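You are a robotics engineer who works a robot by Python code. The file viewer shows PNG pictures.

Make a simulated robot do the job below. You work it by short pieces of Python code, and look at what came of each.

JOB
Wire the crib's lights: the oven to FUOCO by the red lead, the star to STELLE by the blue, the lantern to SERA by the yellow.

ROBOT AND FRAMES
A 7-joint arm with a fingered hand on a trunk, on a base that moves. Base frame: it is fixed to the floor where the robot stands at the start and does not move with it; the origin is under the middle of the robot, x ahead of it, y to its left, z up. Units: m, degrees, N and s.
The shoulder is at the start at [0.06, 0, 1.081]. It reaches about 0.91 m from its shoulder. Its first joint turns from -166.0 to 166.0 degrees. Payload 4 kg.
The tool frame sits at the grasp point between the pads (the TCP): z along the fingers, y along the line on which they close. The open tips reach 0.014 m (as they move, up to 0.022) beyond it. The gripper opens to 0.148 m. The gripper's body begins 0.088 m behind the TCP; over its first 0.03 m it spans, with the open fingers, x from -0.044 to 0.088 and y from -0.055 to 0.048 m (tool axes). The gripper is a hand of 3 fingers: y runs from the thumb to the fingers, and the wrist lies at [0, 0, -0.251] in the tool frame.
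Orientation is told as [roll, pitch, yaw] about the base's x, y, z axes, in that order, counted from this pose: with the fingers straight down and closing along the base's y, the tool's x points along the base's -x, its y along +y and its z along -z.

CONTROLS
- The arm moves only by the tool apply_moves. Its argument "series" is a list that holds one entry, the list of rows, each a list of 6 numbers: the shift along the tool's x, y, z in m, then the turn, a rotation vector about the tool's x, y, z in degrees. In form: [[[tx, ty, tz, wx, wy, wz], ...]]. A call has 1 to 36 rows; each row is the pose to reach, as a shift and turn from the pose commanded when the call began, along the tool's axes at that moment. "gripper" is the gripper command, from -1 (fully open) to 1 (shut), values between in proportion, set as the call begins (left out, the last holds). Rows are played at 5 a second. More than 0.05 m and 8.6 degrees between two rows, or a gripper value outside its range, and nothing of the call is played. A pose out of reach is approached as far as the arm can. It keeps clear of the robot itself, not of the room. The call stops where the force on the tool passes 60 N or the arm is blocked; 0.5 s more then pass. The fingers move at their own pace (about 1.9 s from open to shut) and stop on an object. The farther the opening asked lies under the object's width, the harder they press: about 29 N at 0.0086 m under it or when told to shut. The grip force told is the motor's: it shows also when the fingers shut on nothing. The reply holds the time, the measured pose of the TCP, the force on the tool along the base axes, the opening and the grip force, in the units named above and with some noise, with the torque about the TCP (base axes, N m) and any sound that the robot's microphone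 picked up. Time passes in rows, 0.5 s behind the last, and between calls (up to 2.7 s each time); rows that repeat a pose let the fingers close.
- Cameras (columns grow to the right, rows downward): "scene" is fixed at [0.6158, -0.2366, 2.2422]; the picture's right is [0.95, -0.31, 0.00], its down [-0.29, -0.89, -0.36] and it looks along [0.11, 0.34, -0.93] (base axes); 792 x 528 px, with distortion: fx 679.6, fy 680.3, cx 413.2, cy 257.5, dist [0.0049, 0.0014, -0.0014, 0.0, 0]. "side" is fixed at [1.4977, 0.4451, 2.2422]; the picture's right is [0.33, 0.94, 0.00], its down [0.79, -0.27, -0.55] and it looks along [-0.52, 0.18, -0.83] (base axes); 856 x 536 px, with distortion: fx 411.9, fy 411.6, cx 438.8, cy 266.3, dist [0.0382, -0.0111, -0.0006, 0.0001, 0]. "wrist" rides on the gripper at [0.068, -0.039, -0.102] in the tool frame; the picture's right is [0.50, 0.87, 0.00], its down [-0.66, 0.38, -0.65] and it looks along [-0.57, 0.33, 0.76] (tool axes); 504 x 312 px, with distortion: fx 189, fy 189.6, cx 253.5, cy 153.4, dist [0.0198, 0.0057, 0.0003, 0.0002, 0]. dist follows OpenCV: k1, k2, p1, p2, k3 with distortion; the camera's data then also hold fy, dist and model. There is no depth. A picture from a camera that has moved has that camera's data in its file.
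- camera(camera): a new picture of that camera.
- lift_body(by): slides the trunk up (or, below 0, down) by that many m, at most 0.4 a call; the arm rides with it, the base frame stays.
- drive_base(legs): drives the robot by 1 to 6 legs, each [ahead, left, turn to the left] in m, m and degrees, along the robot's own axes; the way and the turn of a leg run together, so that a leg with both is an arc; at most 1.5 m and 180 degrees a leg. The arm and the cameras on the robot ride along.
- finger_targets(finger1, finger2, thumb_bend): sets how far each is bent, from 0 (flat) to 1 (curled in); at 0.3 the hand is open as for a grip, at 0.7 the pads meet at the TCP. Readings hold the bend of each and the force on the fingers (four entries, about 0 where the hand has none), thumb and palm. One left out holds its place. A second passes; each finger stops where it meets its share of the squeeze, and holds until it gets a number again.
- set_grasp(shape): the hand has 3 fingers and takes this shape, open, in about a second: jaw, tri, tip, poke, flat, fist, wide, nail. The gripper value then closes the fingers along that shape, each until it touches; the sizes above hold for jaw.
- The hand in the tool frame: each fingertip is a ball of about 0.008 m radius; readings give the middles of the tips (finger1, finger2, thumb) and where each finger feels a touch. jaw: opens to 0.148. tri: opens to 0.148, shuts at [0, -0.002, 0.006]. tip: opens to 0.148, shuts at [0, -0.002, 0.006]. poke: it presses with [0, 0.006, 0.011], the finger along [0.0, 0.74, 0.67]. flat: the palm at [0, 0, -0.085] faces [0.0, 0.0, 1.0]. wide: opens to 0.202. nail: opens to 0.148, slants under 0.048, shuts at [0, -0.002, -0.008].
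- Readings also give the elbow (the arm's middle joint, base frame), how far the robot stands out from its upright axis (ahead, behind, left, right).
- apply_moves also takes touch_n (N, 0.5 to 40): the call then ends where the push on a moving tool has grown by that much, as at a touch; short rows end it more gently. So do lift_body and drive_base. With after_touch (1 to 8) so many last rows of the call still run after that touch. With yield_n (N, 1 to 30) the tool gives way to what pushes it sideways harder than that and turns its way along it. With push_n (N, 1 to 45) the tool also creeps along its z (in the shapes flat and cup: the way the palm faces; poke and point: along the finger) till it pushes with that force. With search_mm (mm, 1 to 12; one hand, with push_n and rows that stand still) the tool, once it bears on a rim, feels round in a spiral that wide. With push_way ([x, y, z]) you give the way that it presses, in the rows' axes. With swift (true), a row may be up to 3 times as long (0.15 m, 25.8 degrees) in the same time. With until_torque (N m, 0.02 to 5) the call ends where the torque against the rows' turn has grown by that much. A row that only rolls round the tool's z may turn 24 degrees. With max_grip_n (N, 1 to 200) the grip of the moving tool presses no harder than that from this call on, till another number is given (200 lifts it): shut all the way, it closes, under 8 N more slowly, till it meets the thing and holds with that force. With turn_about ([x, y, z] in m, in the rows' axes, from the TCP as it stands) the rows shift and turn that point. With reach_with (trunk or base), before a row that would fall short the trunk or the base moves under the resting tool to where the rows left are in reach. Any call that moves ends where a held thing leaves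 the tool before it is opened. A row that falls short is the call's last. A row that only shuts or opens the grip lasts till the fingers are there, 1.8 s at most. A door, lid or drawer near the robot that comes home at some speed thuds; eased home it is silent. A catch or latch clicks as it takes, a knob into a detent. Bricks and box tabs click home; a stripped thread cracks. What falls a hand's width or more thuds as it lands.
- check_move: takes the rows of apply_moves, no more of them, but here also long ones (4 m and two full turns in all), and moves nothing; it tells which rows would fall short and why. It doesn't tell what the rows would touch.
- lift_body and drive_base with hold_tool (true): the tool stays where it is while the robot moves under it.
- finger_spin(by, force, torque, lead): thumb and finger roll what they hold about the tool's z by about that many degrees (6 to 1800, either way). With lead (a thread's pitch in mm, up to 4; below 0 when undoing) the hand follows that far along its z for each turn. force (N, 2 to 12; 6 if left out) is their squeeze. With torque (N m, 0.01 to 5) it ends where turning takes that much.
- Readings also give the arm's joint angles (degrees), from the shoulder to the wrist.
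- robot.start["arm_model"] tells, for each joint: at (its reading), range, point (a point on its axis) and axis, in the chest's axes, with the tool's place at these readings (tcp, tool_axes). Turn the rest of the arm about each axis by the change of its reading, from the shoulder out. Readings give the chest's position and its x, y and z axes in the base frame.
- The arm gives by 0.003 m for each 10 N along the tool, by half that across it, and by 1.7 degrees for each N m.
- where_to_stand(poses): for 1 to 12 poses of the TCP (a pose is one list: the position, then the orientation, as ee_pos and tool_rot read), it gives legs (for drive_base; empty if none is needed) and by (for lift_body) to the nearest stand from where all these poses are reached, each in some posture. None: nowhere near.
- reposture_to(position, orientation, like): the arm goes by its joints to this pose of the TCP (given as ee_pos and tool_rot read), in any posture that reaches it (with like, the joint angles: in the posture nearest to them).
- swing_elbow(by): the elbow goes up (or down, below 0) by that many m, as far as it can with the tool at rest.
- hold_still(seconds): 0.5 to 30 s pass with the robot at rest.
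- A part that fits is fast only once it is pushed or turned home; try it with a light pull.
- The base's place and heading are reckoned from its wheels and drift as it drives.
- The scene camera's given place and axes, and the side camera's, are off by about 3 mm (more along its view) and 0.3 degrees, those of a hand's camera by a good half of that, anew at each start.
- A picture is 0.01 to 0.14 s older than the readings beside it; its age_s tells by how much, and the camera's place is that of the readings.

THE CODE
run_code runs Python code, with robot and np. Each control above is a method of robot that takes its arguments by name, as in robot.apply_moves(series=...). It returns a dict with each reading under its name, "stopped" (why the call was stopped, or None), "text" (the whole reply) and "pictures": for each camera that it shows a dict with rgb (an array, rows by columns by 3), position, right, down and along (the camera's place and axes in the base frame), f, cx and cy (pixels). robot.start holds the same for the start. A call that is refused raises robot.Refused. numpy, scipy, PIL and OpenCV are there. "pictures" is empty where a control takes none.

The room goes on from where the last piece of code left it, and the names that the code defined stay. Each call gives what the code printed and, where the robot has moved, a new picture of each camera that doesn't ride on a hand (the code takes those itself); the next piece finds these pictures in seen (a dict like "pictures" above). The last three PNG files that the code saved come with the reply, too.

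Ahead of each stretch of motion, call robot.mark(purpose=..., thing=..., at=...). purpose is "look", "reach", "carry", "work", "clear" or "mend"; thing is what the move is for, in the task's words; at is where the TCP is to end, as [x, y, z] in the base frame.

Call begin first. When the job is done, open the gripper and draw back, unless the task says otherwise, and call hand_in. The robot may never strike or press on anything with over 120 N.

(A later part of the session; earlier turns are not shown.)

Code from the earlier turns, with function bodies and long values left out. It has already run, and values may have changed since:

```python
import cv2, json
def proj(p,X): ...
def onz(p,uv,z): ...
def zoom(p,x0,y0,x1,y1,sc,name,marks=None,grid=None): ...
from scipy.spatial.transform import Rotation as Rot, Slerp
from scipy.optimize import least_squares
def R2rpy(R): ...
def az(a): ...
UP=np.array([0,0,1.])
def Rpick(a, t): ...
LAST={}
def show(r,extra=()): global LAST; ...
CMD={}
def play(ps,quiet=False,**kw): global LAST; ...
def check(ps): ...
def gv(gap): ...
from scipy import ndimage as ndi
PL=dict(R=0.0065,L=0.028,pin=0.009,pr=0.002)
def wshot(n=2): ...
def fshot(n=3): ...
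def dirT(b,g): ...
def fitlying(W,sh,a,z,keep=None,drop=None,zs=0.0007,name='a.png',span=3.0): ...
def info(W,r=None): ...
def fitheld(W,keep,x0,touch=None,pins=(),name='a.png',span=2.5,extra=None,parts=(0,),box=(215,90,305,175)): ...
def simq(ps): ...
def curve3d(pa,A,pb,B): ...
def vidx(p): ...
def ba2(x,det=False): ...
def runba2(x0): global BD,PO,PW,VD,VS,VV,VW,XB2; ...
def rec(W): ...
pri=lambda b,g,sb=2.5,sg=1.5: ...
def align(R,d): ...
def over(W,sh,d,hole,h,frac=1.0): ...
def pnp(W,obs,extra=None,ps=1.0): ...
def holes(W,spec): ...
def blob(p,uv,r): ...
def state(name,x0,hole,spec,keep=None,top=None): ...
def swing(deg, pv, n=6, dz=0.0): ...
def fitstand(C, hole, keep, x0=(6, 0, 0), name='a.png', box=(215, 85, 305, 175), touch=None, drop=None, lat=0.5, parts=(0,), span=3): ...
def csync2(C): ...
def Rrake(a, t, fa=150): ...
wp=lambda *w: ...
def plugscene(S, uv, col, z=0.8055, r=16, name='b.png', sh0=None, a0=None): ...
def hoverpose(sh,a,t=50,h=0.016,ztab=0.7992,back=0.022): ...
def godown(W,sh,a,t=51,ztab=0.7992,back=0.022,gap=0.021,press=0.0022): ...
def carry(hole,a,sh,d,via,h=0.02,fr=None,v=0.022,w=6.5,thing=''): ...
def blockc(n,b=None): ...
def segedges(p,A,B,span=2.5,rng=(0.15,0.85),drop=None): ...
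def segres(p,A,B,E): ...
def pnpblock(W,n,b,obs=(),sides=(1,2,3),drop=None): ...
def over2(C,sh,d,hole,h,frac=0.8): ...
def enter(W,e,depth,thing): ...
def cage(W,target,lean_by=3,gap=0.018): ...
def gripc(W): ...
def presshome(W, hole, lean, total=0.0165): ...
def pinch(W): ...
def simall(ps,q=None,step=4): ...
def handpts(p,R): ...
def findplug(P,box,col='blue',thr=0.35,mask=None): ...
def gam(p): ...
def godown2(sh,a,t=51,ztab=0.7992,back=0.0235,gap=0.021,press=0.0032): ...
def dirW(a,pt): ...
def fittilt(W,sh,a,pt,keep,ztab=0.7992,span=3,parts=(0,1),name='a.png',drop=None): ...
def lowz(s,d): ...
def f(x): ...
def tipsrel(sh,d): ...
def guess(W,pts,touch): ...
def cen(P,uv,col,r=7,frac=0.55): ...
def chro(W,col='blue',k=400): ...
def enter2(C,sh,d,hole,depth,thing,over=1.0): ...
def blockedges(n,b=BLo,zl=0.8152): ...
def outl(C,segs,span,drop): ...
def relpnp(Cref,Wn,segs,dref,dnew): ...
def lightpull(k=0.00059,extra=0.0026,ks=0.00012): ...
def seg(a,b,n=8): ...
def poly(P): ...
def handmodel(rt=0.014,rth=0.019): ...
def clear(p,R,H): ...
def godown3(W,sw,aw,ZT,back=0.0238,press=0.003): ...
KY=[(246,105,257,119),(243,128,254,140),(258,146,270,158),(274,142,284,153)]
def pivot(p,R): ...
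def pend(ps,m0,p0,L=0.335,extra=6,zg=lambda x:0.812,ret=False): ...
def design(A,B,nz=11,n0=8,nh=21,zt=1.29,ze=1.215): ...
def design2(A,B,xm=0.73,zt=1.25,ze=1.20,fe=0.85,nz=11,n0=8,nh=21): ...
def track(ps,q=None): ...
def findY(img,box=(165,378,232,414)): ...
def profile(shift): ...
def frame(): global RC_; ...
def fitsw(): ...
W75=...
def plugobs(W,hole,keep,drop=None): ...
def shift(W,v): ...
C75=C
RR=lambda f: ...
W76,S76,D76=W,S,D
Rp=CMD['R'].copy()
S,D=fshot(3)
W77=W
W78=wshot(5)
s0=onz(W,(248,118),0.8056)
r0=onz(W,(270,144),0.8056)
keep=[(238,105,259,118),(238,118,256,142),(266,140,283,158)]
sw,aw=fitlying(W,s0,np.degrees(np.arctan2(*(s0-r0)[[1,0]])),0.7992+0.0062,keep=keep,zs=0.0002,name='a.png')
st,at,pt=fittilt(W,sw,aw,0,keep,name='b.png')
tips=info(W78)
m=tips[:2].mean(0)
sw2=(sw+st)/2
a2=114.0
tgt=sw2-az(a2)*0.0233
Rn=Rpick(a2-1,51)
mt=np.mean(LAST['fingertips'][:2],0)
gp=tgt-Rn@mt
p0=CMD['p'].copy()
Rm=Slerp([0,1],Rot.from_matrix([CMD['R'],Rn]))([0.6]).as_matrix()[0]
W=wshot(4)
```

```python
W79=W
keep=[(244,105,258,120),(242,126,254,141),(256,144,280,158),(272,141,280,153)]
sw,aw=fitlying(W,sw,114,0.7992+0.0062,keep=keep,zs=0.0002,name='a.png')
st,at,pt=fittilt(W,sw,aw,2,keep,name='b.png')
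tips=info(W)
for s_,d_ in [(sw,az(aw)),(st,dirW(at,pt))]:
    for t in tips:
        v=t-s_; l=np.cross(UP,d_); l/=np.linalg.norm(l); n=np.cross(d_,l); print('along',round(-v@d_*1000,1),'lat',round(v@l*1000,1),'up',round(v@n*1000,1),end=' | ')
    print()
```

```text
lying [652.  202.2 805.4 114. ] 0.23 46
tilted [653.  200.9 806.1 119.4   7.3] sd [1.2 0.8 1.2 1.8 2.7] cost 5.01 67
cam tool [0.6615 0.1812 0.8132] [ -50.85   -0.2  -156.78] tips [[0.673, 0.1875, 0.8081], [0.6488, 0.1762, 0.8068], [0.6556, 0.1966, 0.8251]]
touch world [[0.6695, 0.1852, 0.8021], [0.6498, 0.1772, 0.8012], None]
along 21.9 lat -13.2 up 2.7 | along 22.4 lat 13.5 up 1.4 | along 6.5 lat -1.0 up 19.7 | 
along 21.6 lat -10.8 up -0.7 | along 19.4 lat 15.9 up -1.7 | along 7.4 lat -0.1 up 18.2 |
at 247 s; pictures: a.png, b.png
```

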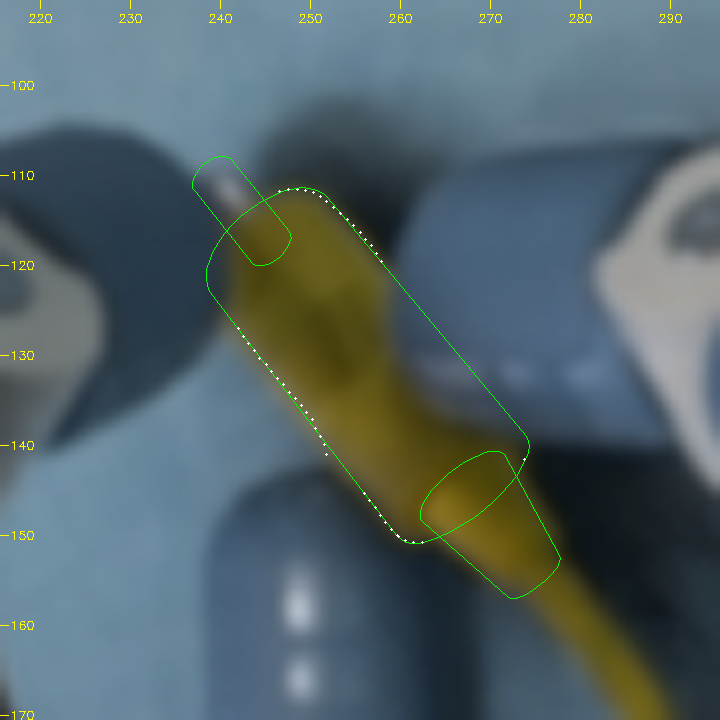

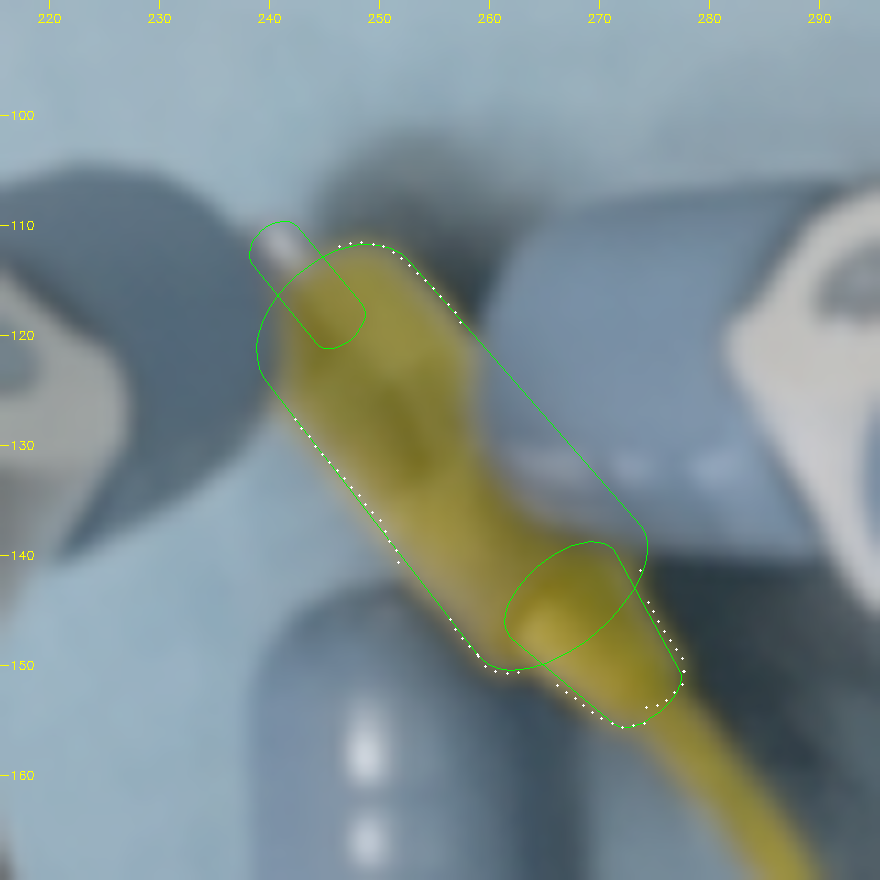

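```python
r=robot.finger_targets(finger1=0.80,finger2=0.80); show(r)
W=wshot(5); info(W); W80=W
x=guess(W,[(0.008,(241,111)),(0,(245,117)),(-0.0273,(267,146))],LAST['touch'])
sh,d,x=fitheld(W,[(246,105,257,119),(243,128,254,140),(256,146,270,158),(272,142,284,157)],x,LAST['touch'],extra=pri(38,0,4,2),parts=(0,1))
tipsrel(sh,d)
zoom(gam(W),200,80,320,180,9,'b.png',grid=10)
```

```text
stopped: None | clock: 247.6 | ee_pos: [0.6619, 0.18, 0.8132] | tool_rot: [-50.9, -0.3, -156.8] | wrist_force: [0.5, 0.2, -0.3] | moment: [-0.02, -0.01, 0.02] | finger_gap: 0.0087 | finger_force: 9.3 | bend: [0.71, 0.7, 0.63] | finger forces: [9.4, 9.4, 0.1, 0.1, 0.1, 0.0] | fingertips: [[0.0109, -0.0003, 0.0031], [-0.0129, 0.0005, 0.0024], [0.0006, -0.0196, 0.0053]] | joint angles: [12.0, 52.5, -4.2, 105.0, 44.1, 68.6, 17.2]
  + mean force [0.08, -0.12, 0.76]
  + touch [[0.006, 0.002, 0.0032], [-0.0067, 0.0021, 0.0031], None]
cam tool [0.6625 0.181  0.8123] [ -50.88   -0.2  -156.8 ] tips [[0.6715, 0.1877, 0.8105], [0.65, 0.1773, 0.8104], [0.6566, 0.1964, 0.8241]]
touch world [[0.6675, 0.1845, 0.8087], [0.6559, 0.1793, 0.8087], None]
guess [ 0.7 -8.8 20.9 37.5  1.2] 4.89
held [ -0.  -11.8  18.9  45.   -0.4] sd [0.6 0.7 0.9 2.3 1.4] cost 6.3 n 42 touch from shoulder [20.9, 20.9] pin tip [ -0.1 -18.2  25.2]
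along 19.4 n -3.0 | along 20.2 n -2.9 | along 4.1 n -15.1 |
at 248 s; pictures: scene, side, a.png, b.png
```

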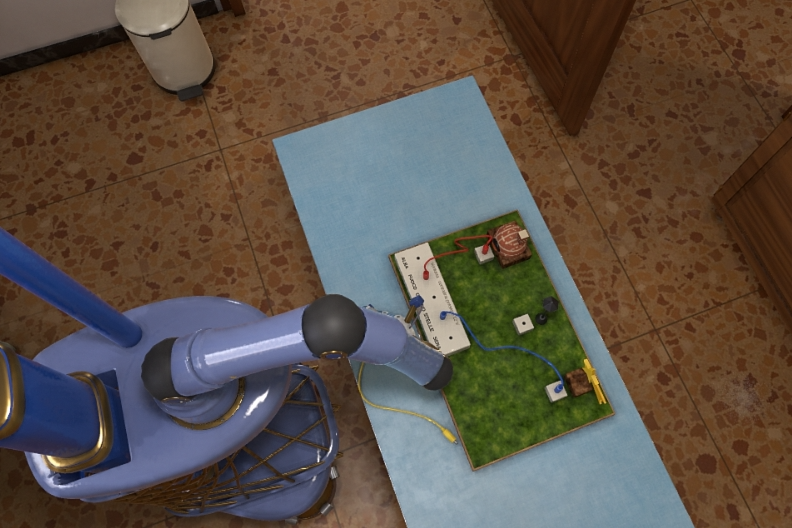

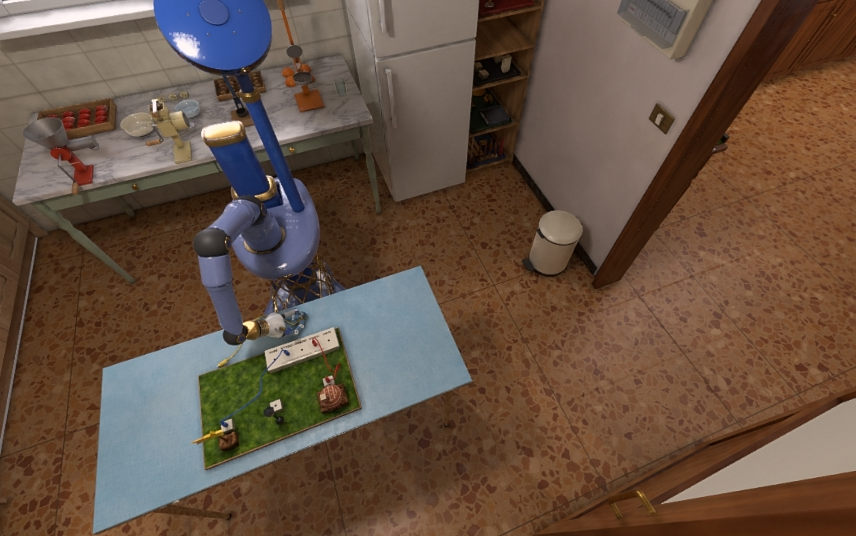

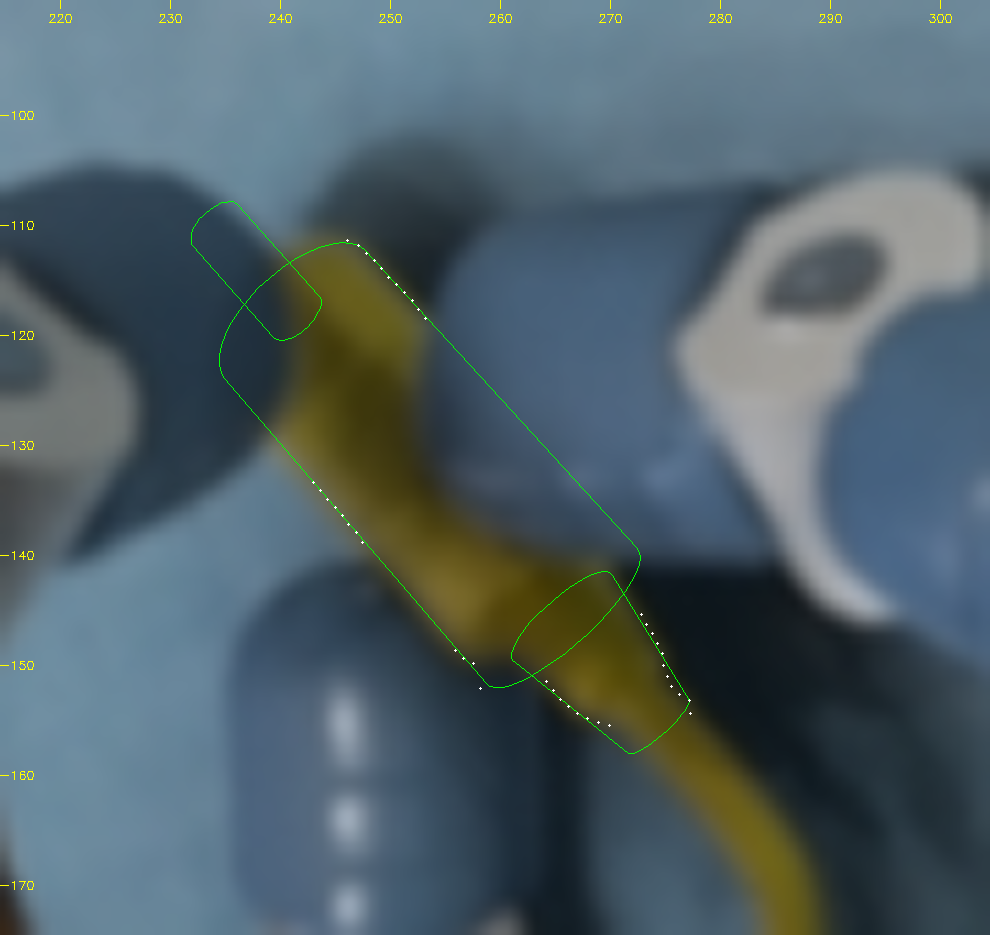

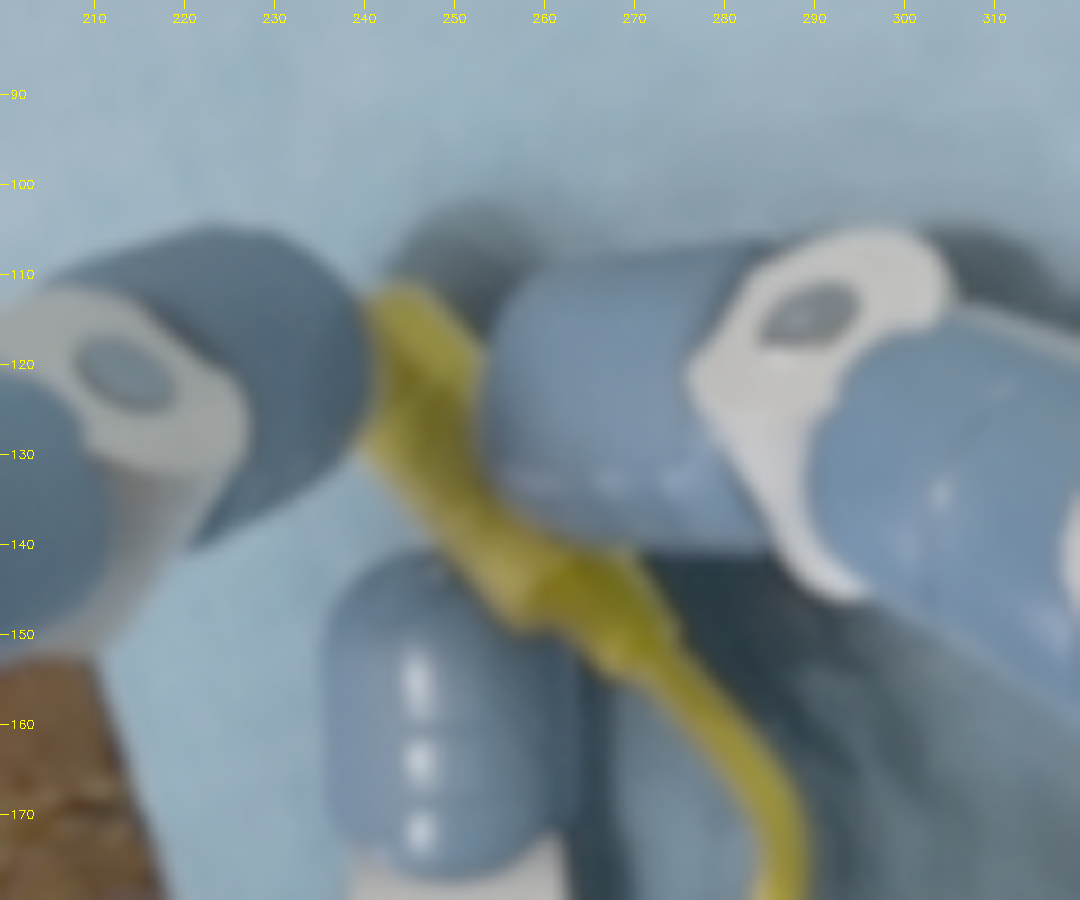

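```python
import re
L=[]
for k,v in list(globals().items()):
    m=re.fullmatch(r'W(\d+)([a-z]?)',k)
    if m and isinstance(v,dict) and 'tips' in v: L.append((int(m.group(1)),k,v))
for n,k,v in sorted(L,key=lambda t:t[:2]):
    t=np.array(v['tips'])*1000
    print(k,v['tp'].round(3),R2rpy(v['tR']).round(0),'sep',round(t[0,0]-t[1,0],1),'mid',t[:2].mean(0).round(1),'thumb',t[2].round(1))
```

```text
W1 [ 0.57  -0.02   1.051] [-0.  0.  0.] sep 142.2 mid [-0.5 41.   5.8] thumb [ -0.1 -82.3   6.2]
W1c [ 0.57  -0.02   1.051] [-0.  0.  0.] sep 142.2 mid [-0.5 41.   5.8] thumb [ -0.1 -82.3   6.2]
W2 [ 0.703 -0.083  0.876] [-48.  -0. -11.] sep 33.2 mid [-0.2 10.1  5. ] thumb [ -0.1 -24.9   5.6]
W2c [ 0.703 -0.083  0.876] [-48.  -0. -11.] sep 33.2 mid [-0.2 10.1  5. ] thumb [ -0.1 -24.9   5.6]
W3 [ 0.707 -0.099  0.834] [-45.  -0. -10.] sep 39.9 mid [-0.7 11.2  5.8] thumb [  0.3 -23.3   6. ]
W4 [ 0.71  -0.101  0.819] [-45.  -0. -10.] sep 34.7 mid [-0.2  9.4  6.4] thumb [ -0.5 -20.4   5.6]
W5 [ 0.708 -0.101  0.817] [-45.   0. -10.] sep 22.0 mid [0.1 1.  4.7] thumb [  0.8 -14.    6.6]
W6 [ 0.709 -0.099  0.847] [-45.   0. -10.] sep 22.0 mid [0.1 1.  4.7] thumb [  0.8 -13.8   5.1]
W7 [ 0.709 -0.099  0.847] [-45.   0. -10.] sep 21.0 mid [0.1 2.4 5.2] thumb [  0.  -11.5   6.6]
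W8 [ 0.709 -0.099  0.847] [-45.   0. -10.] sep 12.3 mid [0.3 2.  2.8] thumb [  0.3 -10.    6.7]
W9 [ 0.706 -0.098  0.833] [-51.  -0. -10.] sep 37.7 mid [ 0.5 10.7  6.2] thumb [ -0.5 -22.4   5.3]
W10 [ 0.708 -0.099  0.823] [-51.  -0. -12.] sep 33.4 mid [0.3 9.4 6.1] thumb [ -0.7 -17.1   6.1]
W11 [ 0.708 -0.097  0.817] [-51.  -0. -12.] sep 31.6 mid [0.2 7.  5.6] thumb [ -0.7 -17.1   6.1]
W12 [ 0.707 -0.098  0.816] [-51.  -0. -12.] sep 24.2 mid [0.1 3.3 3.6] thumb [ -0.7 -17.1   6.1]
W13 [0.792 0.225 0.9  ] [  37.    0. -114.] sep 23.9 mid [-0.   3.1  3.8] thumb [ -0.7 -17.1   6.1]
W14 [0.795 0.228 0.882] [  39.    1. -114.] sep 23.9 mid [-0.   3.1  3.8] thumb [ -0.7 -17.1   6.1]
W15 [0.794 0.228 0.875] [  39.    1. -115.] sep 23.7 mid [0.1 3.8 4.6] thumb [ -0.7 -17.1   6.1]
W16 [0.795 0.229 0.873] [  39.    1. -114.] sep 22.7 mid [-1.   4.2  3.6] thumb [ -0.7 -17.1   6.1]
W17 [0.795 0.228 0.874] [  18.    1. -115.] sep 22.7 mid [-1.   4.2  3.6] thumb [ -0.7 -17.1   6.1]
W18 [0.795 0.227 0.874] [  18.    1. -115.] sep 21.3 mid [0.  0.4 2.7] thumb [ -0.7 -17.1   6.1]
W19 [0.793 0.227 0.867] [  17.    1. -115.] sep 10.6 mid [-2.2 -2.2 -0.8] thumb [ -0.7 -17.1   6.1]
W20 [0.786 0.232 0.871] [  17.    1. -115.] sep 9.3 mid [-2.6 -0.6 -1.3] thumb [ -0.7 -17.1   6.1]
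W21 [0.802 0.223 0.877] [   2.    0. -115.] sep 38.9 mid [ 0.2 10.9  6.3] thumb [  0.2 -23.1   6. ]
W22 [0.802 0.223 0.876] [   2.   -0. -115.] sep 21.5 mid [1.2 4.6 6. ] thumb [ 0.3 -9.2  5.7]
W23 [0.801 0.225 0.874] [   2.    0. -115.] sep 20.5 mid [0.7 5.4 6. ] thumb [ 0.3 -9.2  5.7]
W24 [0.801 0.224 0.87 ] [   2.    0. -115.] sep 20.2 mid [0.5 4.8 5.6] thumb [ 0.3 -9.2  5.7]
W25 [0.8   0.226 0.871] [   2.   -0. -115.] sep 20.4 mid [0.6 5.4 5.9] thumb [ 0.3 -9.2  5.7]
W26 [0.75  0.19  0.947] [  2.   0. -95.] sep 30.5 mid [-0.7  8.8  6. ] thumb [ -0.4 -18.7   5.8]
W27 [0.662 0.257 0.878] [ -4.   7. -30.] sep 142.3 mid [-0.1 40.1  5.7] thumb [ -0.1 -82.1   5.9]
W28 [0.545 0.295 0.828] [ -4.   7. -30.] sep 141.0 mid [ 0.5 40.3  6. ] thumb [  0.2 -83.2   5.9]
W29 [0.583 0.271 0.905] [-20.  -1. -11.] sep 44.1 mid [-0.8 12.   6.3] thumb [ -0.1 -30.3   6. ]
W30 [0.654 0.184 0.831] [-50.   0. -16.] sep 38.8 mid [ 0.3 11.2  6.2] thumb [  0.3 -21.5   6.1]
W31 [0.65  0.187 0.818] [-51.  -0. -16.] sep 30.3 mid [-1.   7.9  5.8] thumb [ -0.1 -18.6   6. ]
W32 [0.65  0.185 0.815] [-51.  -0. -16.] sep 23.5 mid [0.2 3.5 3.7] thumb [ -0.1 -18.6   6. ]
W33 [0.936 0.243 0.889] [ 39.   1. -88.] sep 23.8 mid [0.  4.  3.8] thumb [ -0.1 -18.6   6. ]
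W34 [0.937 0.241 0.872] [ 39.   1. -87.] sep 23.8 mid [0.  4.  3.8] thumb [ -0.1 -18.6   6. ]
W35 [0.936 0.242 0.864] [ 40.   1. -88.] sep 23.5 mid [0.2 5.6 4.1] thumb [ -0.1 -18.6   6. ]
W36 [0.939 0.242 0.867] [  9.   1. -88.] sep 23.5 mid [0.2 4.9 4.1] thumb [ -0.1 -18.6   6. ]
W37 [0.943 0.242 0.867] [  5.   1. -88.] sep 30.4 mid [0.1 9.4 5.8] thumb [  0.  -16.7   6.3]
W38 [0.946 0.242 0.866] [  5.   1. -88.] sep 20.0 mid [0.7 5.3 5.8] thumb [  0.8 -12.1   5.9]
W39 [0.944 0.243 0.86 ] [  9.   2. -88.] sep 17.8 mid [0.6 6.3 5.5] thumb [ 0.3 -9.1  5.3]
W40 [0.945 0.243 0.862] [  9.   2. -88.] sep 19.0 mid [0.  5.8 5.9] thumb [ 0.3 -9.1  5.3]
W41 [0.904 0.253 0.984] [  8.   4. -93.] sep 31.7 mid [0.4 9.3 6.3] thumb [  0.3 -18.2   6. ]
W42 [0.964 0.582 0.836] [-51.  -0. 146.] sep 38.5 mid [ 0.3 11.1  6.6] thumb [  0.1 -21.9   5.7]
W43 [0.964 0.584 0.818] [-51.   0. 147.] sep 31.0 mid [0.  6.4 5.1] thumb [  0.3 -19.9   7. ]
W44 [0.965 0.583 0.814] [-51.   0. 147.] sep 23.6 mid [-0.1  3.6  4. ] thumb [  0.3 -19.9   7. ]
W46 [0.796 0.133 0.896] [  40.    1. -110.] sep 21.9 mid [0.  4.4 3.2] thumb [  0.3 -19.9   7. ]
W47 [0.803 0.129 0.88 ] [  37.    0. -110.] sep 21.9 mid [0.  4.4 3.2] thumb [  0.3 -19.9   7. ]
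W48 [0.803 0.13  0.869] [  37.    1. -110.] sep 19.8 mid [-0.1  6.6  4.3] thumb [  0.3 -19.9   7. ]
W50 [0.664 0.186 0.816] [ -51.   -0. -156.] sep 21.9 mid [-1.8  0.6  1.6] thumb [  0.2 -21.5   5.4]
W51 [0.804 0.13  0.886] [  27.   -2. -110.] sep 22.3 mid [-2.   1.2  1.6] thumb [  0.2 -21.5   5.4]
W52 [0.807 0.13  0.873] [  28.   -2. -110.] sep 21.4 mid [-2.9  2.2  1.2] thumb [  0.2 -21.5   5.4]
W53 [0.81  0.134 0.866] [  10.   -2. -110.] sep 5.3 mid [-0.4  2.6 -1.5] thumb [ -0.1 -22.    7. ]
W54 [0.807 0.124 0.87 ] [   1.   -0. -110.] sep 34.5 mid [-0.8  9.6  5.5] thumb [ -0.2 -18.1   5.8]
W55 [0.807 0.124 0.87 ] [   1.   -0. -110.] sep 18.8 mid [-0.5  5.3  5.8] thumb [ -0.2 -11.2   5.8]
W56 [0.803 0.13  0.861] [   8.   -5. -110.] sep 18.3 mid [-0.6  6.4  5.7] thumb [ -0.1 -10.7   5.5]
W57 [0.805 0.129 0.867] [   7.   -5. -110.] sep 16.6 mid [0.4 5.6 5.8] thumb [ -0.1 -11.7   6.1]
W60 [ 0.815 -0.09   0.846] [-51.   0.  21.] sep 34.3 mid [0.2 9.8 5.7] thumb [  0.2 -20.3   6.2]
W61 [ 0.817 -0.089  0.832] [-51.  -0.  19.] sep 31.9 mid [-0.2  7.   4.8] thumb [  0.3 -17.6   6.1]
W62 [ 0.818 -0.089  0.831] [-51.  -0.  19.] sep 23.5 mid [0.  4.  4.2] thumb [  0.3 -17.6   6.1]
W63 [ 0.969 -0.095  0.876] [ 39.  -0. -82.] sep 24.4 mid [-0.4  4.5  4. ] thumb [  0.3 -17.6   6.1]
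W64 [ 0.97  -0.092  0.865] [ 43.  -0. -82.] sep 22.1 mid [0.2 5.4 3.8] thumb [  0.3 -17.6   6.1]
W65 [ 0.97  -0.093  0.867] [ 14.  -0. -82.] sep 22.3 mid [0.1 5.8 3.7] thumb [  0.3 -17.6   6.1]
W66 [ 0.98  -0.089  0.865] [ 14.  -0. -82.] sep 33.9 mid [0.2 9.1 5.6] thumb [  0.3 -17.6   6.1]
W67 [ 0.98  -0.09   0.866] [ 14.  -0. -82.] sep 19.7 mid [0.5 4.8 6. ] thumb [ -0.2 -11.2   5. ]
W68 [ 0.976 -0.092  0.857] [ 19.   2. -82.] sep 20.5 mid [0.2 6.  6.1] thumb [  0.2 -10.1   4.2]
W69 [ 0.977 -0.091  0.859] [ 18.   2. -82.] sep 20.6 mid [-0.1  5.2  5.6] thumb [  0.2 -11.    4.7]
W70 [ 0.978 -0.092  0.862] [ 19.   2. -82.] sep 20.6 mid [-0.1  5.2  5.6] thumb [  0.2 -11.    4.7]
W71 [ 0.935 -0.075  0.964] [ 19.  -0. -90.] sep 33.2 mid [-0.1 10.   6. ] thumb [  0.5 -19.8   6.3]
W72 [0.775 0.628 0.839] [-51.   0. 162.] sep 33.2 mid [-0.1 10.   6. ] thumb [  0.5 -19.8   6.3]
W73 [0.776 0.628 0.817] [-51.   0. 161.] sep 31.1 mid [-0.6  7.   5.4] thumb [ -0.3 -18.9   5.3]
W74 [0.775 0.629 0.815] [-51.  -0. 161.] sep 22.7 mid [-0.5  3.4  4.1] thumb [  0.6 -18.3   6.6]
W75 [0.803 0.081 0.885] [ 43.   0. -96.] sep 21.4 mid [0.3 4.7 4.6] thumb [  0.6 -18.3   6.6]
W76 [0.66  0.181 0.823] [ -51.    0. -159.] sep 21.4 mid [0.3 4.7 4.6] thumb [  0.6 -18.3   6.6]
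W77 [0.659 0.181 0.817] [ -51.    1. -159.] sep 26.5 mid [-0.5  5.7  3.4] thumb [  0.6 -19.6   5.3]
W78 [0.659 0.181 0.817] [ -51.    1. -159.] sep 26.5 mid [-0.5  5.7  3.4] thumb [  0.6 -19.6   5.3]
W79 [0.661 0.181 0.813] [ -51.   -0. -157.] sep 26.7 mid [-0.2  4.   4.3] thumb [  0.6 -19.6   5.3]
W80 [0.662 0.181 0.812] [ -51.   -0. -157.] sep 23.8 mid [-1.   0.1  2.8] thumb [  0.6 -19.6   5.3]
at 248 s; pictures: none, as the robot has not moved
```

```python
W=W80
print('lying pose in tool frame',(W['tR'].T@(sw-W['tp'])*1000).round(1),(W['tR'].T@(st-W['tp'])*1000).round(1))
ontab=lambda sh,d,x:[(x[3]-38)/3,(x[4])/2,((W['tp']+W['tR']@sh)[2]-0.8056)/0.0005]
sh,d,x=fitheld(W,[(240,105,257,119),(238,128,254,142),(254,144,270,158),(270,142,284,157)],np.array([0,-9,21,39,0]),LAST['touch'],extra=ontab,parts=(0,1))
tipsrel(sh,d); print(W['tp']+W['tR']@sh)
```

```text
lying pose in tool frame [-1.2 -9.5 22.6] [-0.8 -9.1 21. ]
held [ -1.5 -11.1  21.7  39.9  -3.5] sd [0.4 0.5 0.6 1.7 1. ] cost 11.7 n 60 touch from shoulder [23.0, 22.4] pin tip [ -2.1 -16.9  28.6]
along 21.9 n -3.6 | along 21.5 n -3.4 | along 7.3 n -17.0 | 
[0.65165085 0.20233401 0.80720811]
at 248 s; pictures: a.png
```

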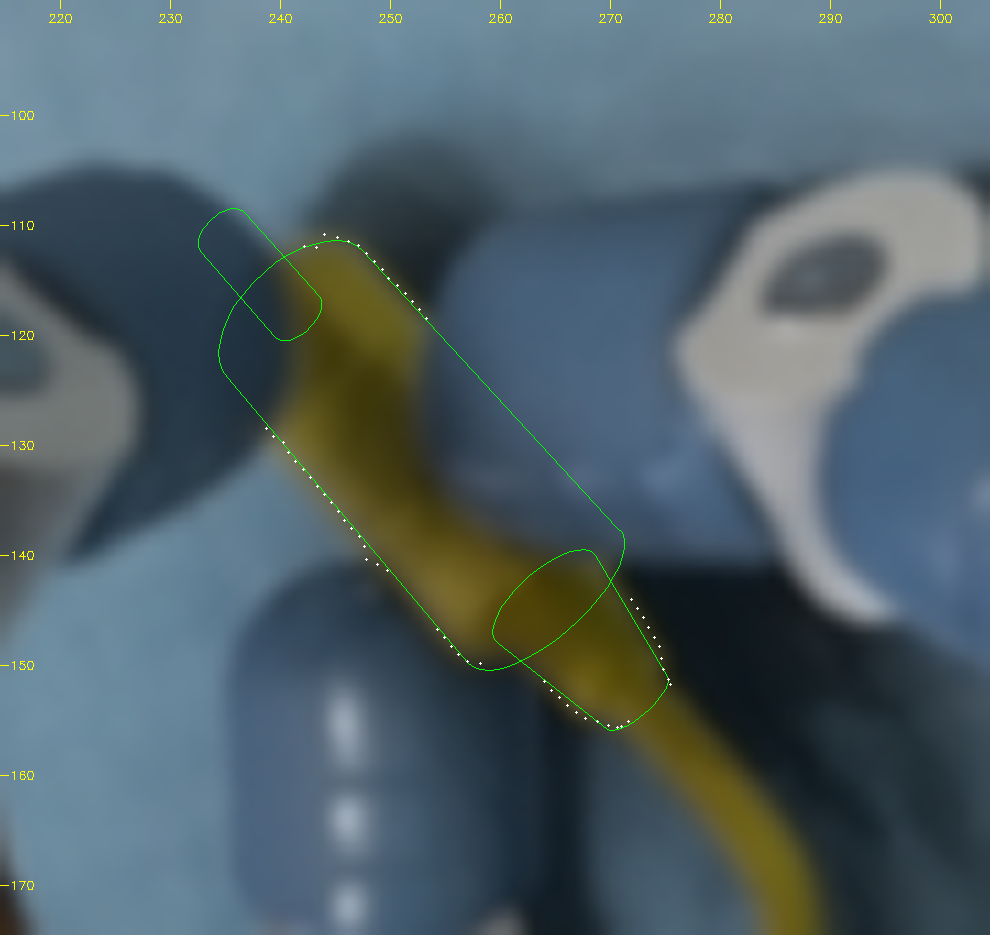

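```python
sh=np.array([-0.001,-0.0106,0.0212]); d=dirT(39.5,-1)
csync2(W80); H=handmodel()
ps=carry('SERA',175,sh,d,[(0.672,0.168,0.858),(0.725,0.118,0.90),(0.785,0.083,0.897)],h=0.010,fr=[0.10,0.52,0.93],v=0.02,w=7.6,thing='yellow plug to SERA')
print(len(ps))
for i,(p,R) in enumerate(ps):
    tip=p+R@(sh+d*PL['pin']); low=min(((p+P@R.T)[:,2].min()-rr,nm) for nm,(P,rr) in H.items())
    print(i,p.round(3),'pin',tip.round(3),'low',round(low[0],3),low[1],clear(p,R,H))
check(ps)
```

```text
18
0 [0.664 0.179 0.822] pin [0.65  0.208 0.816] low 0.803 f2 {'blue plug': 'cam 53', 'blue cord': 'cam 51', 'red plug': 'cam 72', 'red cord': 'cam 73'}
1 [0.667 0.174 0.841] pin [0.652 0.202 0.834] low 0.822 f2 {'blue plug': 'palm 62', 'blue cord': 'palm 62', 'red plug': 'cam 86', 'red cord': 'cam 82'}
2 [0.671 0.169 0.856] pin [0.656 0.196 0.847] low 0.837 f2 {'blue plug': 'f1 62', 'blue cord': 'f1 65', 'red plug': 'f1 88', 'red cord': 'cam 91'}
3 [0.676 0.163 0.866] pin [0.661 0.189 0.854] low 0.847 f2 {'blue plug': 'f1 59', 'blue cord': 'f1 63', 'red plug': 'f1 87', 'red cord': 'f1 91'}
4 [0.683 0.155 0.876] pin [0.668 0.179 0.861] low 0.856 f2 {'blue plug': 'f1 57', 'blue cord': 'f1 59', 'red plug': 'f1 88', 'red cord': 'f1 91'}
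5 [0.692 0.147 0.884] pin [0.676 0.169 0.866] low 0.865 f2 {'blue plug': 'f1 57', 'blue cord': 'f1 56', 'red plug': 'f1 89', 'red cord': 'f1 92'}
6 [0.701 0.138 0.891] pin [0.686 0.159 0.871] low 0.872 f2 {'blue plug': 'f1 58', 'blue cord': 'f1 54', 'red plug': 'f1 90', 'red cord': 'f1 93'}
7 [0.71  0.13  0.896] pin [0.696 0.148 0.873] low 0.878 f2 {'blue plug': 'f1 55', 'blue cord': 'f1 52', 'red plug': 'f1 92', 'red cord': 'f1 94'}
8 [0.72  0.122 0.899] pin [0.707 0.138 0.874] low 0.882 f2 {'blue plug': 'f1 50', 'blue cord': 'f1 48', 'red plug': 'f1 93', 'red cord': 'f1 96'}
9 [0.728 0.115 0.9  ] pin [0.717 0.129 0.873] low 0.883 f2 {'blue plug': 'f1 45', 'blue cord': 'f1 42', 'red plug': 'f1 95', 'red cord': 'f1 97'}
10 [0.737 0.109 0.9  ] pin [0.727 0.12  0.871] low 0.884 f2 {'blue plug': 'f1 41', 'blue cord': 'f1 36', 'red plug': 'f1 97', 'red cord': 'f1 99'}
11 [0.746 0.102 0.9  ] pin [0.738 0.111 0.869] low 0.882 th {'blue plug': 'f1 37', 'blue cord': 'f1 31', 'red plug': 'f1 99', 'red cord': 'f1 101'}
12 [0.754 0.096 0.899] pin [0.749 0.102 0.868] low 0.88 th {'blue plug': 'f1 34', 'blue cord': 'f1 26', 'red plug': 'f1 101', 'red cord': 'f1 104'}
13 [0.764 0.09  0.899] pin [0.761 0.095 0.867] low 0.877 th {'blue plug': 'f1 30', 'blue cord': 'f1 21', 'red plug': 'f1 103', 'red cord': 'f1 106'}
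14 [0.775 0.086 0.898] pin [0.774 0.088 0.865] low 0.874 th {'blue plug': 'f1 27', 'blue cord': 'f1 16', 'red plug': 'f1 104', 'red cord': 'f1 107'}
15 [0.787 0.083 0.897] pin [0.789 0.083 0.864] low 0.87 th {'blue plug': 'f1 25', 'blue cord': 'f1 9', 'red plug': 'f1 104', 'red cord': 'f1 106'}
16 [0.797 0.082 0.891] pin [0.801 0.081 0.859] low 0.862 th {'blue plug': 'f1 20', 'blue cord': 'f1 1', 'red plug': 'f1 102', 'red cord': 'f1 103'}
17 [0.803 0.081 0.887] pin [0.808 0.08  0.855] low 0.858 th {'blue plug': 'f1 19', 'blue cord': 'f1 -3', 'red plug': 'f1 100', 'red cord': 'f1 101'}
every row is in reach
fingertips at the last pose, as now bent (base frame): [[0.805, 0.092, 0.886], [0.803, 0.069, 0.887], [0.791, 0.082, 0.871]]
at 248 s; pictures: scene, side
```

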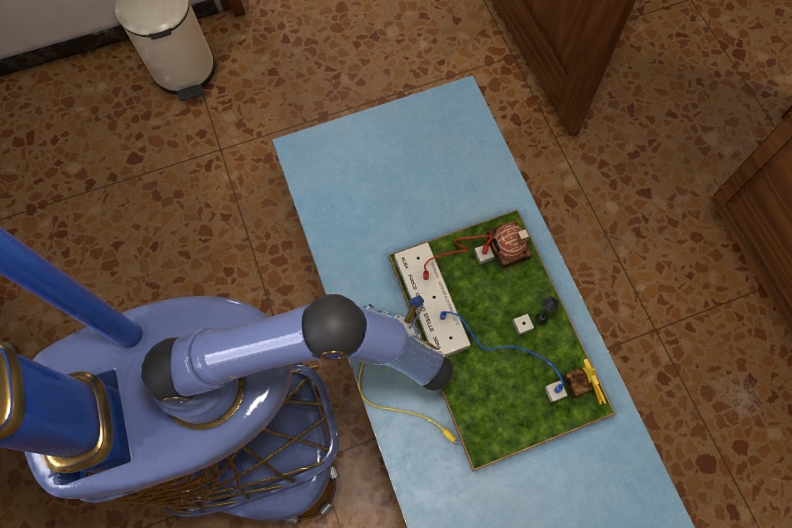

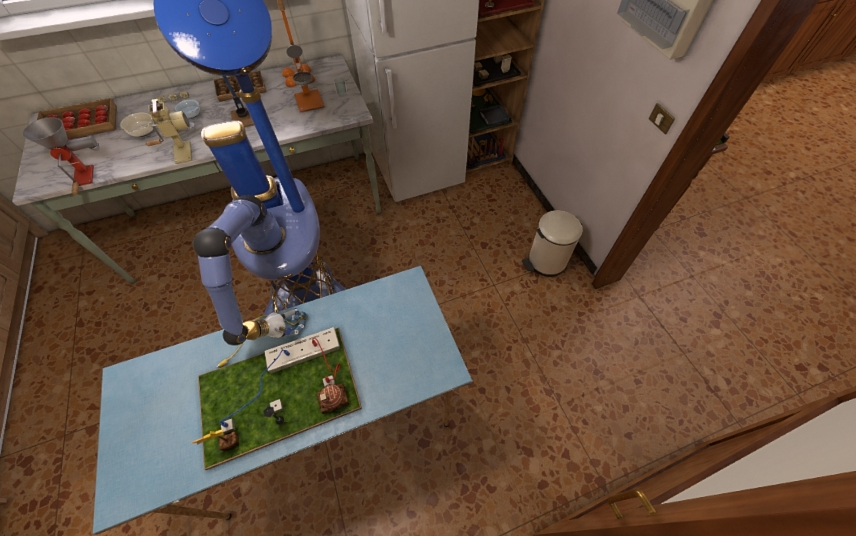

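```python
r=play(ps)
W=wshot(5); info(W); W81=W; S,D=fshot(2)
zoom(gam(W),170,40,340,190,7,'a.png',grid=10)
zoom(gam(S),350,280,540,480,5,'b.png',grid=10)
```

```text
stopped: None | clock: 251.7 | ee_pos: [0.8024, 0.0822, 0.8882] | tool_rot: [39.3, 1.1, -94.8] | wrist_force: [-0.8, 0.3, 0.1] | moment: [0.0, -0.03, -0.02] | finger_gap: 0.0087 | finger_force: 8.6 | bend: [0.71, 0.7, 0.63] | finger forces: [8.8, 8.9, 0.0, 0.1, 0.1, 0.0] | fingertips: [[0.0109, -0.0003, 0.0031], [-0.0122, 0.002, 0.002], [0.0006, -0.0196, 0.0053]] | joint angles: [21.2, 27.0, 18.1, 131.7, 17.9, -17.8, -21.6]
  + touch [[0.0044, 0.0022, 0.004], [-0.0068, 0.0023, 0.0033], None]
  + joints allow a turn about the tool's z of [290.0, -300.0]
cam tool [0.8023 0.0828 0.887 ] [ 39.25   1.08 -94.73] tips [[0.805, 0.0935, 0.8846], [0.8041, 0.0704, 0.8865], [0.7906, 0.0847, 0.8705]]
touch world [[0.8069, 0.0868, 0.8854], [0.8056, 0.0757, 0.8858], None]
at 252 s; pictures: scene, side, a.png, b.png
```

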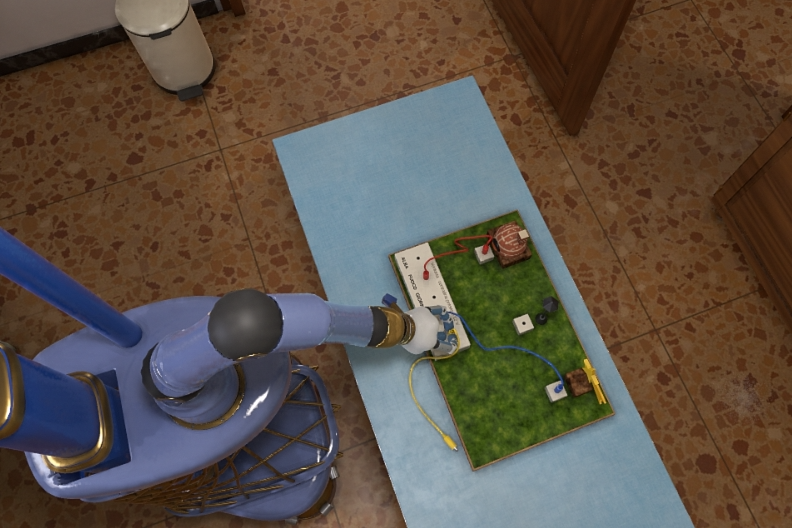

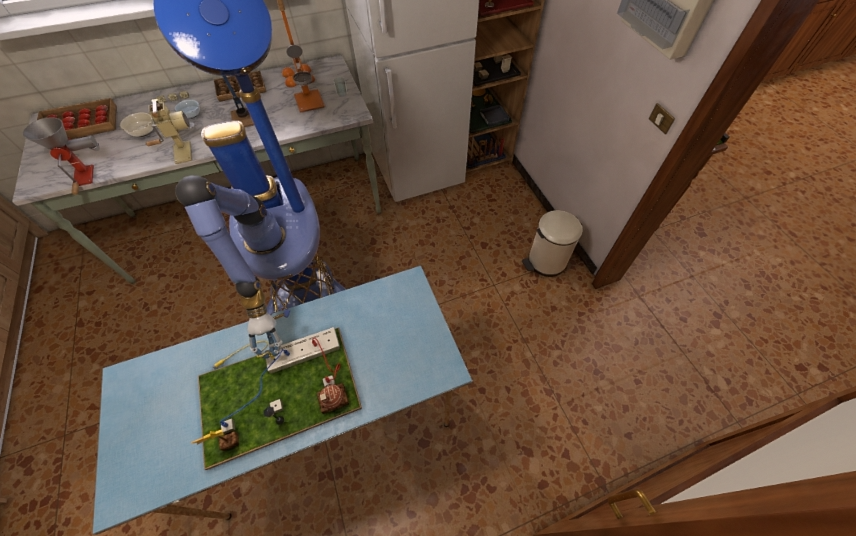

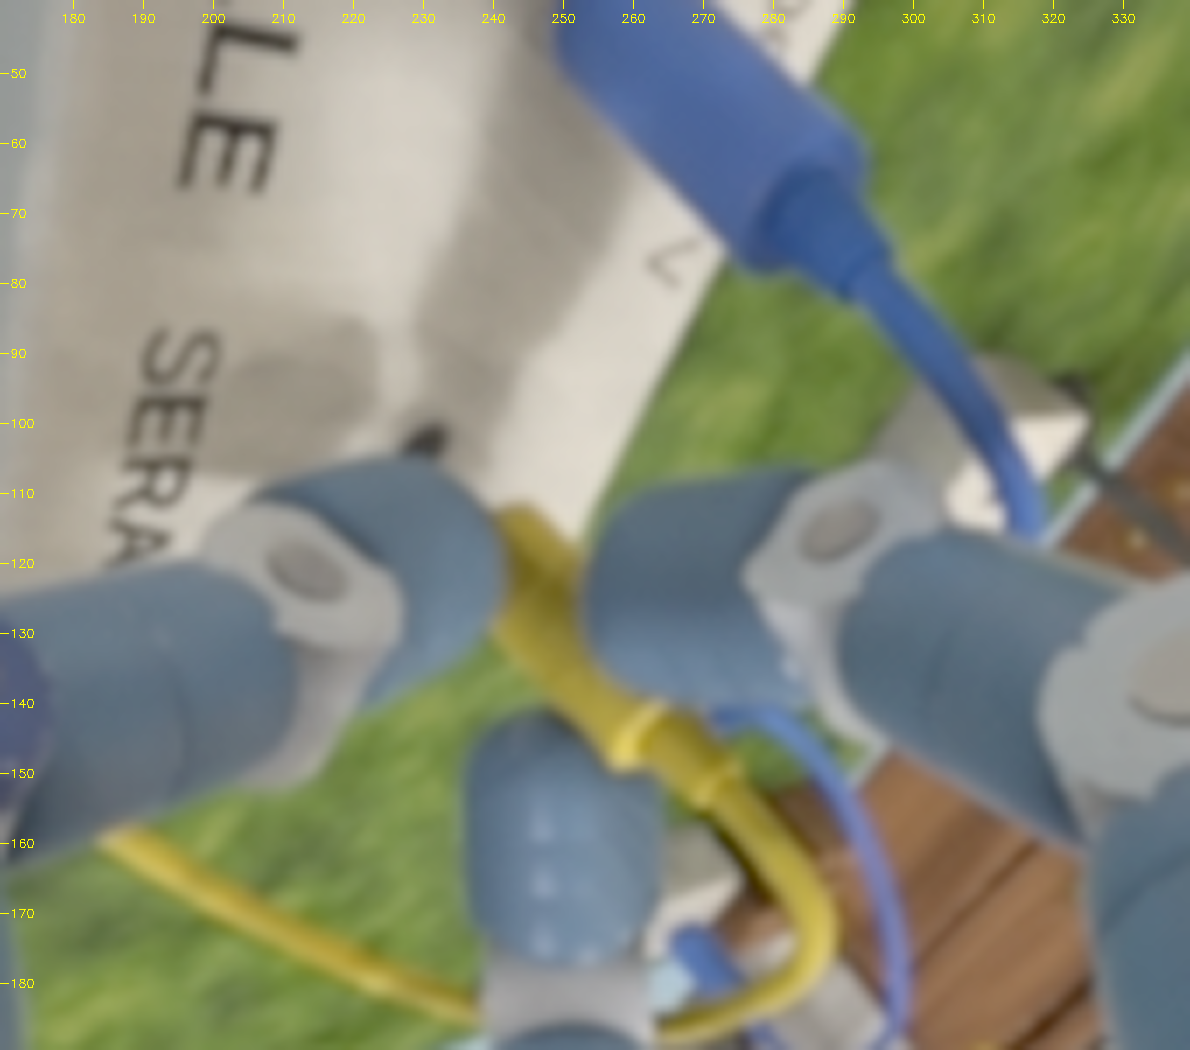

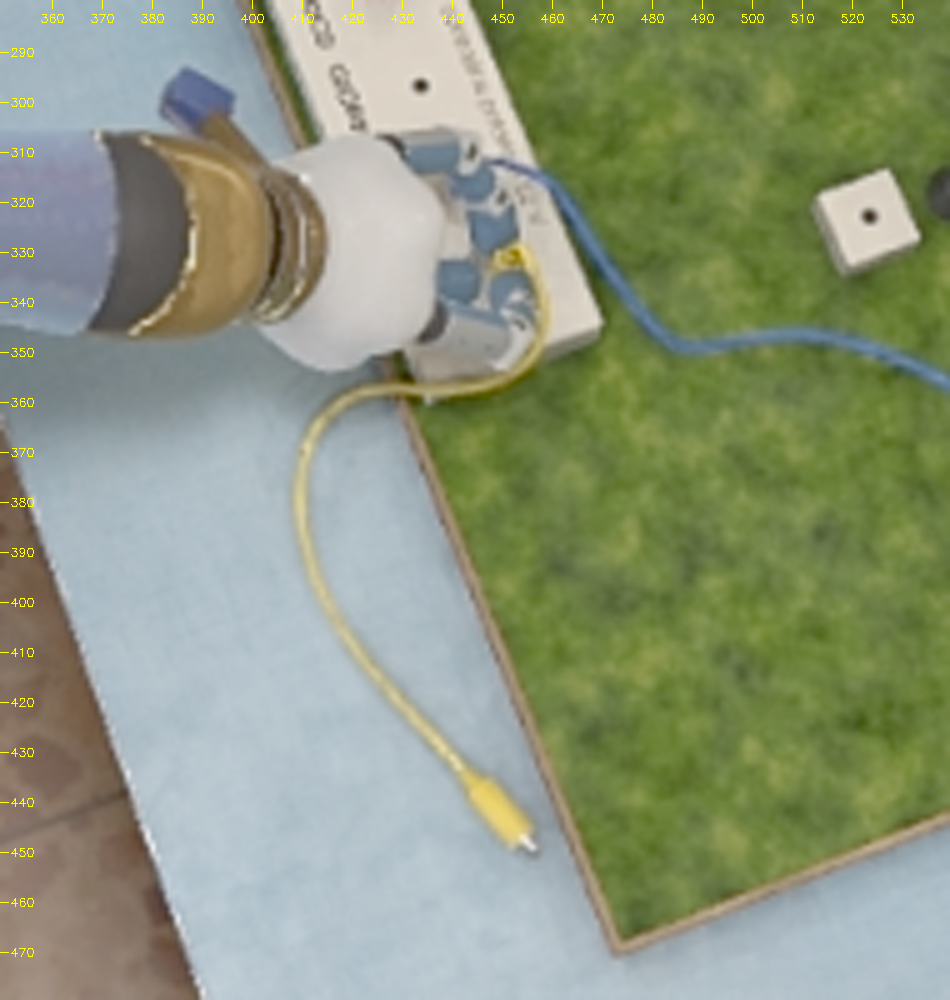

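```python
def hp(p):
    g_=np.log(p['rgb'].astype(np.float32).mean(2)+5); return cv2.GaussianBlur(g_,(0,0),0.7)-cv2.GaussianBlur(g_,(0,0),3.0)
def planepnp(Cref,W,boxes,z,ps=1.5):
    A,B=hp(Cref),hp(W); uv=np.array([(u,v) for x0,y0,x1,y1 in boxes for u in range(x0,x1) for v in range(y0,y1)])
    P=np.array([onz(Cref,q,z) for q in uv]); a=A[uv[:,1],uv[:,0]]
    def f(v):
        q=proj(shift(W,v),P); b=ndi.map_coordinates(B,[q[:,1],q[:,0]],order=3,mode='nearest'); k=(a@b)/(b@b)
        return np.r_[(a-k*b)/0.03/3,v/[ps,ps,ps,.1,.1,.1]]
    best=min((least_squares(f,np.r_[o,0,0,0],diff_step=None,x_scale=[1,1,1,.2,.2,.2]) for o in ([0,0,0],[1,0,0],[-1,0,0],[0,1,0],[0,-1,0])),key=lambda r:r.cost)
    v=best.x; sd=np.sqrt(np.diag(np.linalg.inv(best.jac.T@best.jac))); q=proj(shift(W,v),P); b=ndi.map_coordinates(B,[q[:,1],q[:,0]],order=3)
    print('planepnp',v.round(2),'sd',sd[:3].round(2),'ncc',np.corrcoef(a,b)[0,1].round(3))
    c=shift(W,v); Rn=Rot.from_rotvec(np.radians(v[3:])).as_matrix(); c['tR']=Rn@W['tR']; c['tp']=c['position']+Rn@(W['tp']-W['position']); return c
print('C75 shift',((C75['tp']-W75['tp'])*1000).round(2), 'SERA in C75',proj(C75,PO['SERA']), blob(C75,proj(C75,PO['SERA'])[0],6))
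C=planepnp(C75,W81,[(186,84,204,112),(192,8,222,68),(260,66,272,80),(272,22,284,46)],0.8452); C81=C
print('SERA now',proj(C,PO['SERA']))
zoom(gam(C75),170,0,300,130,8,'b.png',marks=[proj(C75,PO['SERA'])[0],proj(C75,PO['STELLE'])[0]],grid=10)
zoom(gam(C),170,0,300,130,8,'c.png',marks=[proj(C,PO['SERA'])[0],proj(C,PO['STELLE'])[0]],grid=10)
sh1,d1,x=fitheld(W81,[(242,105,257,119),(240,128,254,142),(254,144,270,158),(270,144,284,157)],np.array([-1,-10.6,21.2,39.5,-1]),LAST['touch'],extra=pri(40,-1,3,2),parts=(0,1))
tipsrel(sh1,d1)
```

```text
C75 shift [-0.77 -1.34  0.32] SERA in C75 [[230.01787291 100.77520991]] [230.05880503 100.71949686]
planepnp [-0.05 -0.86 -0.09  0.14  0.17 -0.02] sd [0.01 0.01 0.01] ncc 0.978
SERA now [[230.16129045 103.70639021]]
held [ -1.7 -12.7  21.3  45.6  -2.6] sd [0.6 0.7 1.  2.7 1.5] cost 10.8 n 57 touch from shoulder [23.0, 23.0] pin tip [ -2.1 -19.1  27.6]
along 22.1 n -4.3 | along 23.5 n -3.5 | along 6.3 n -16.2 |
at 252 s; pictures: b.png, c.png, a.png
```

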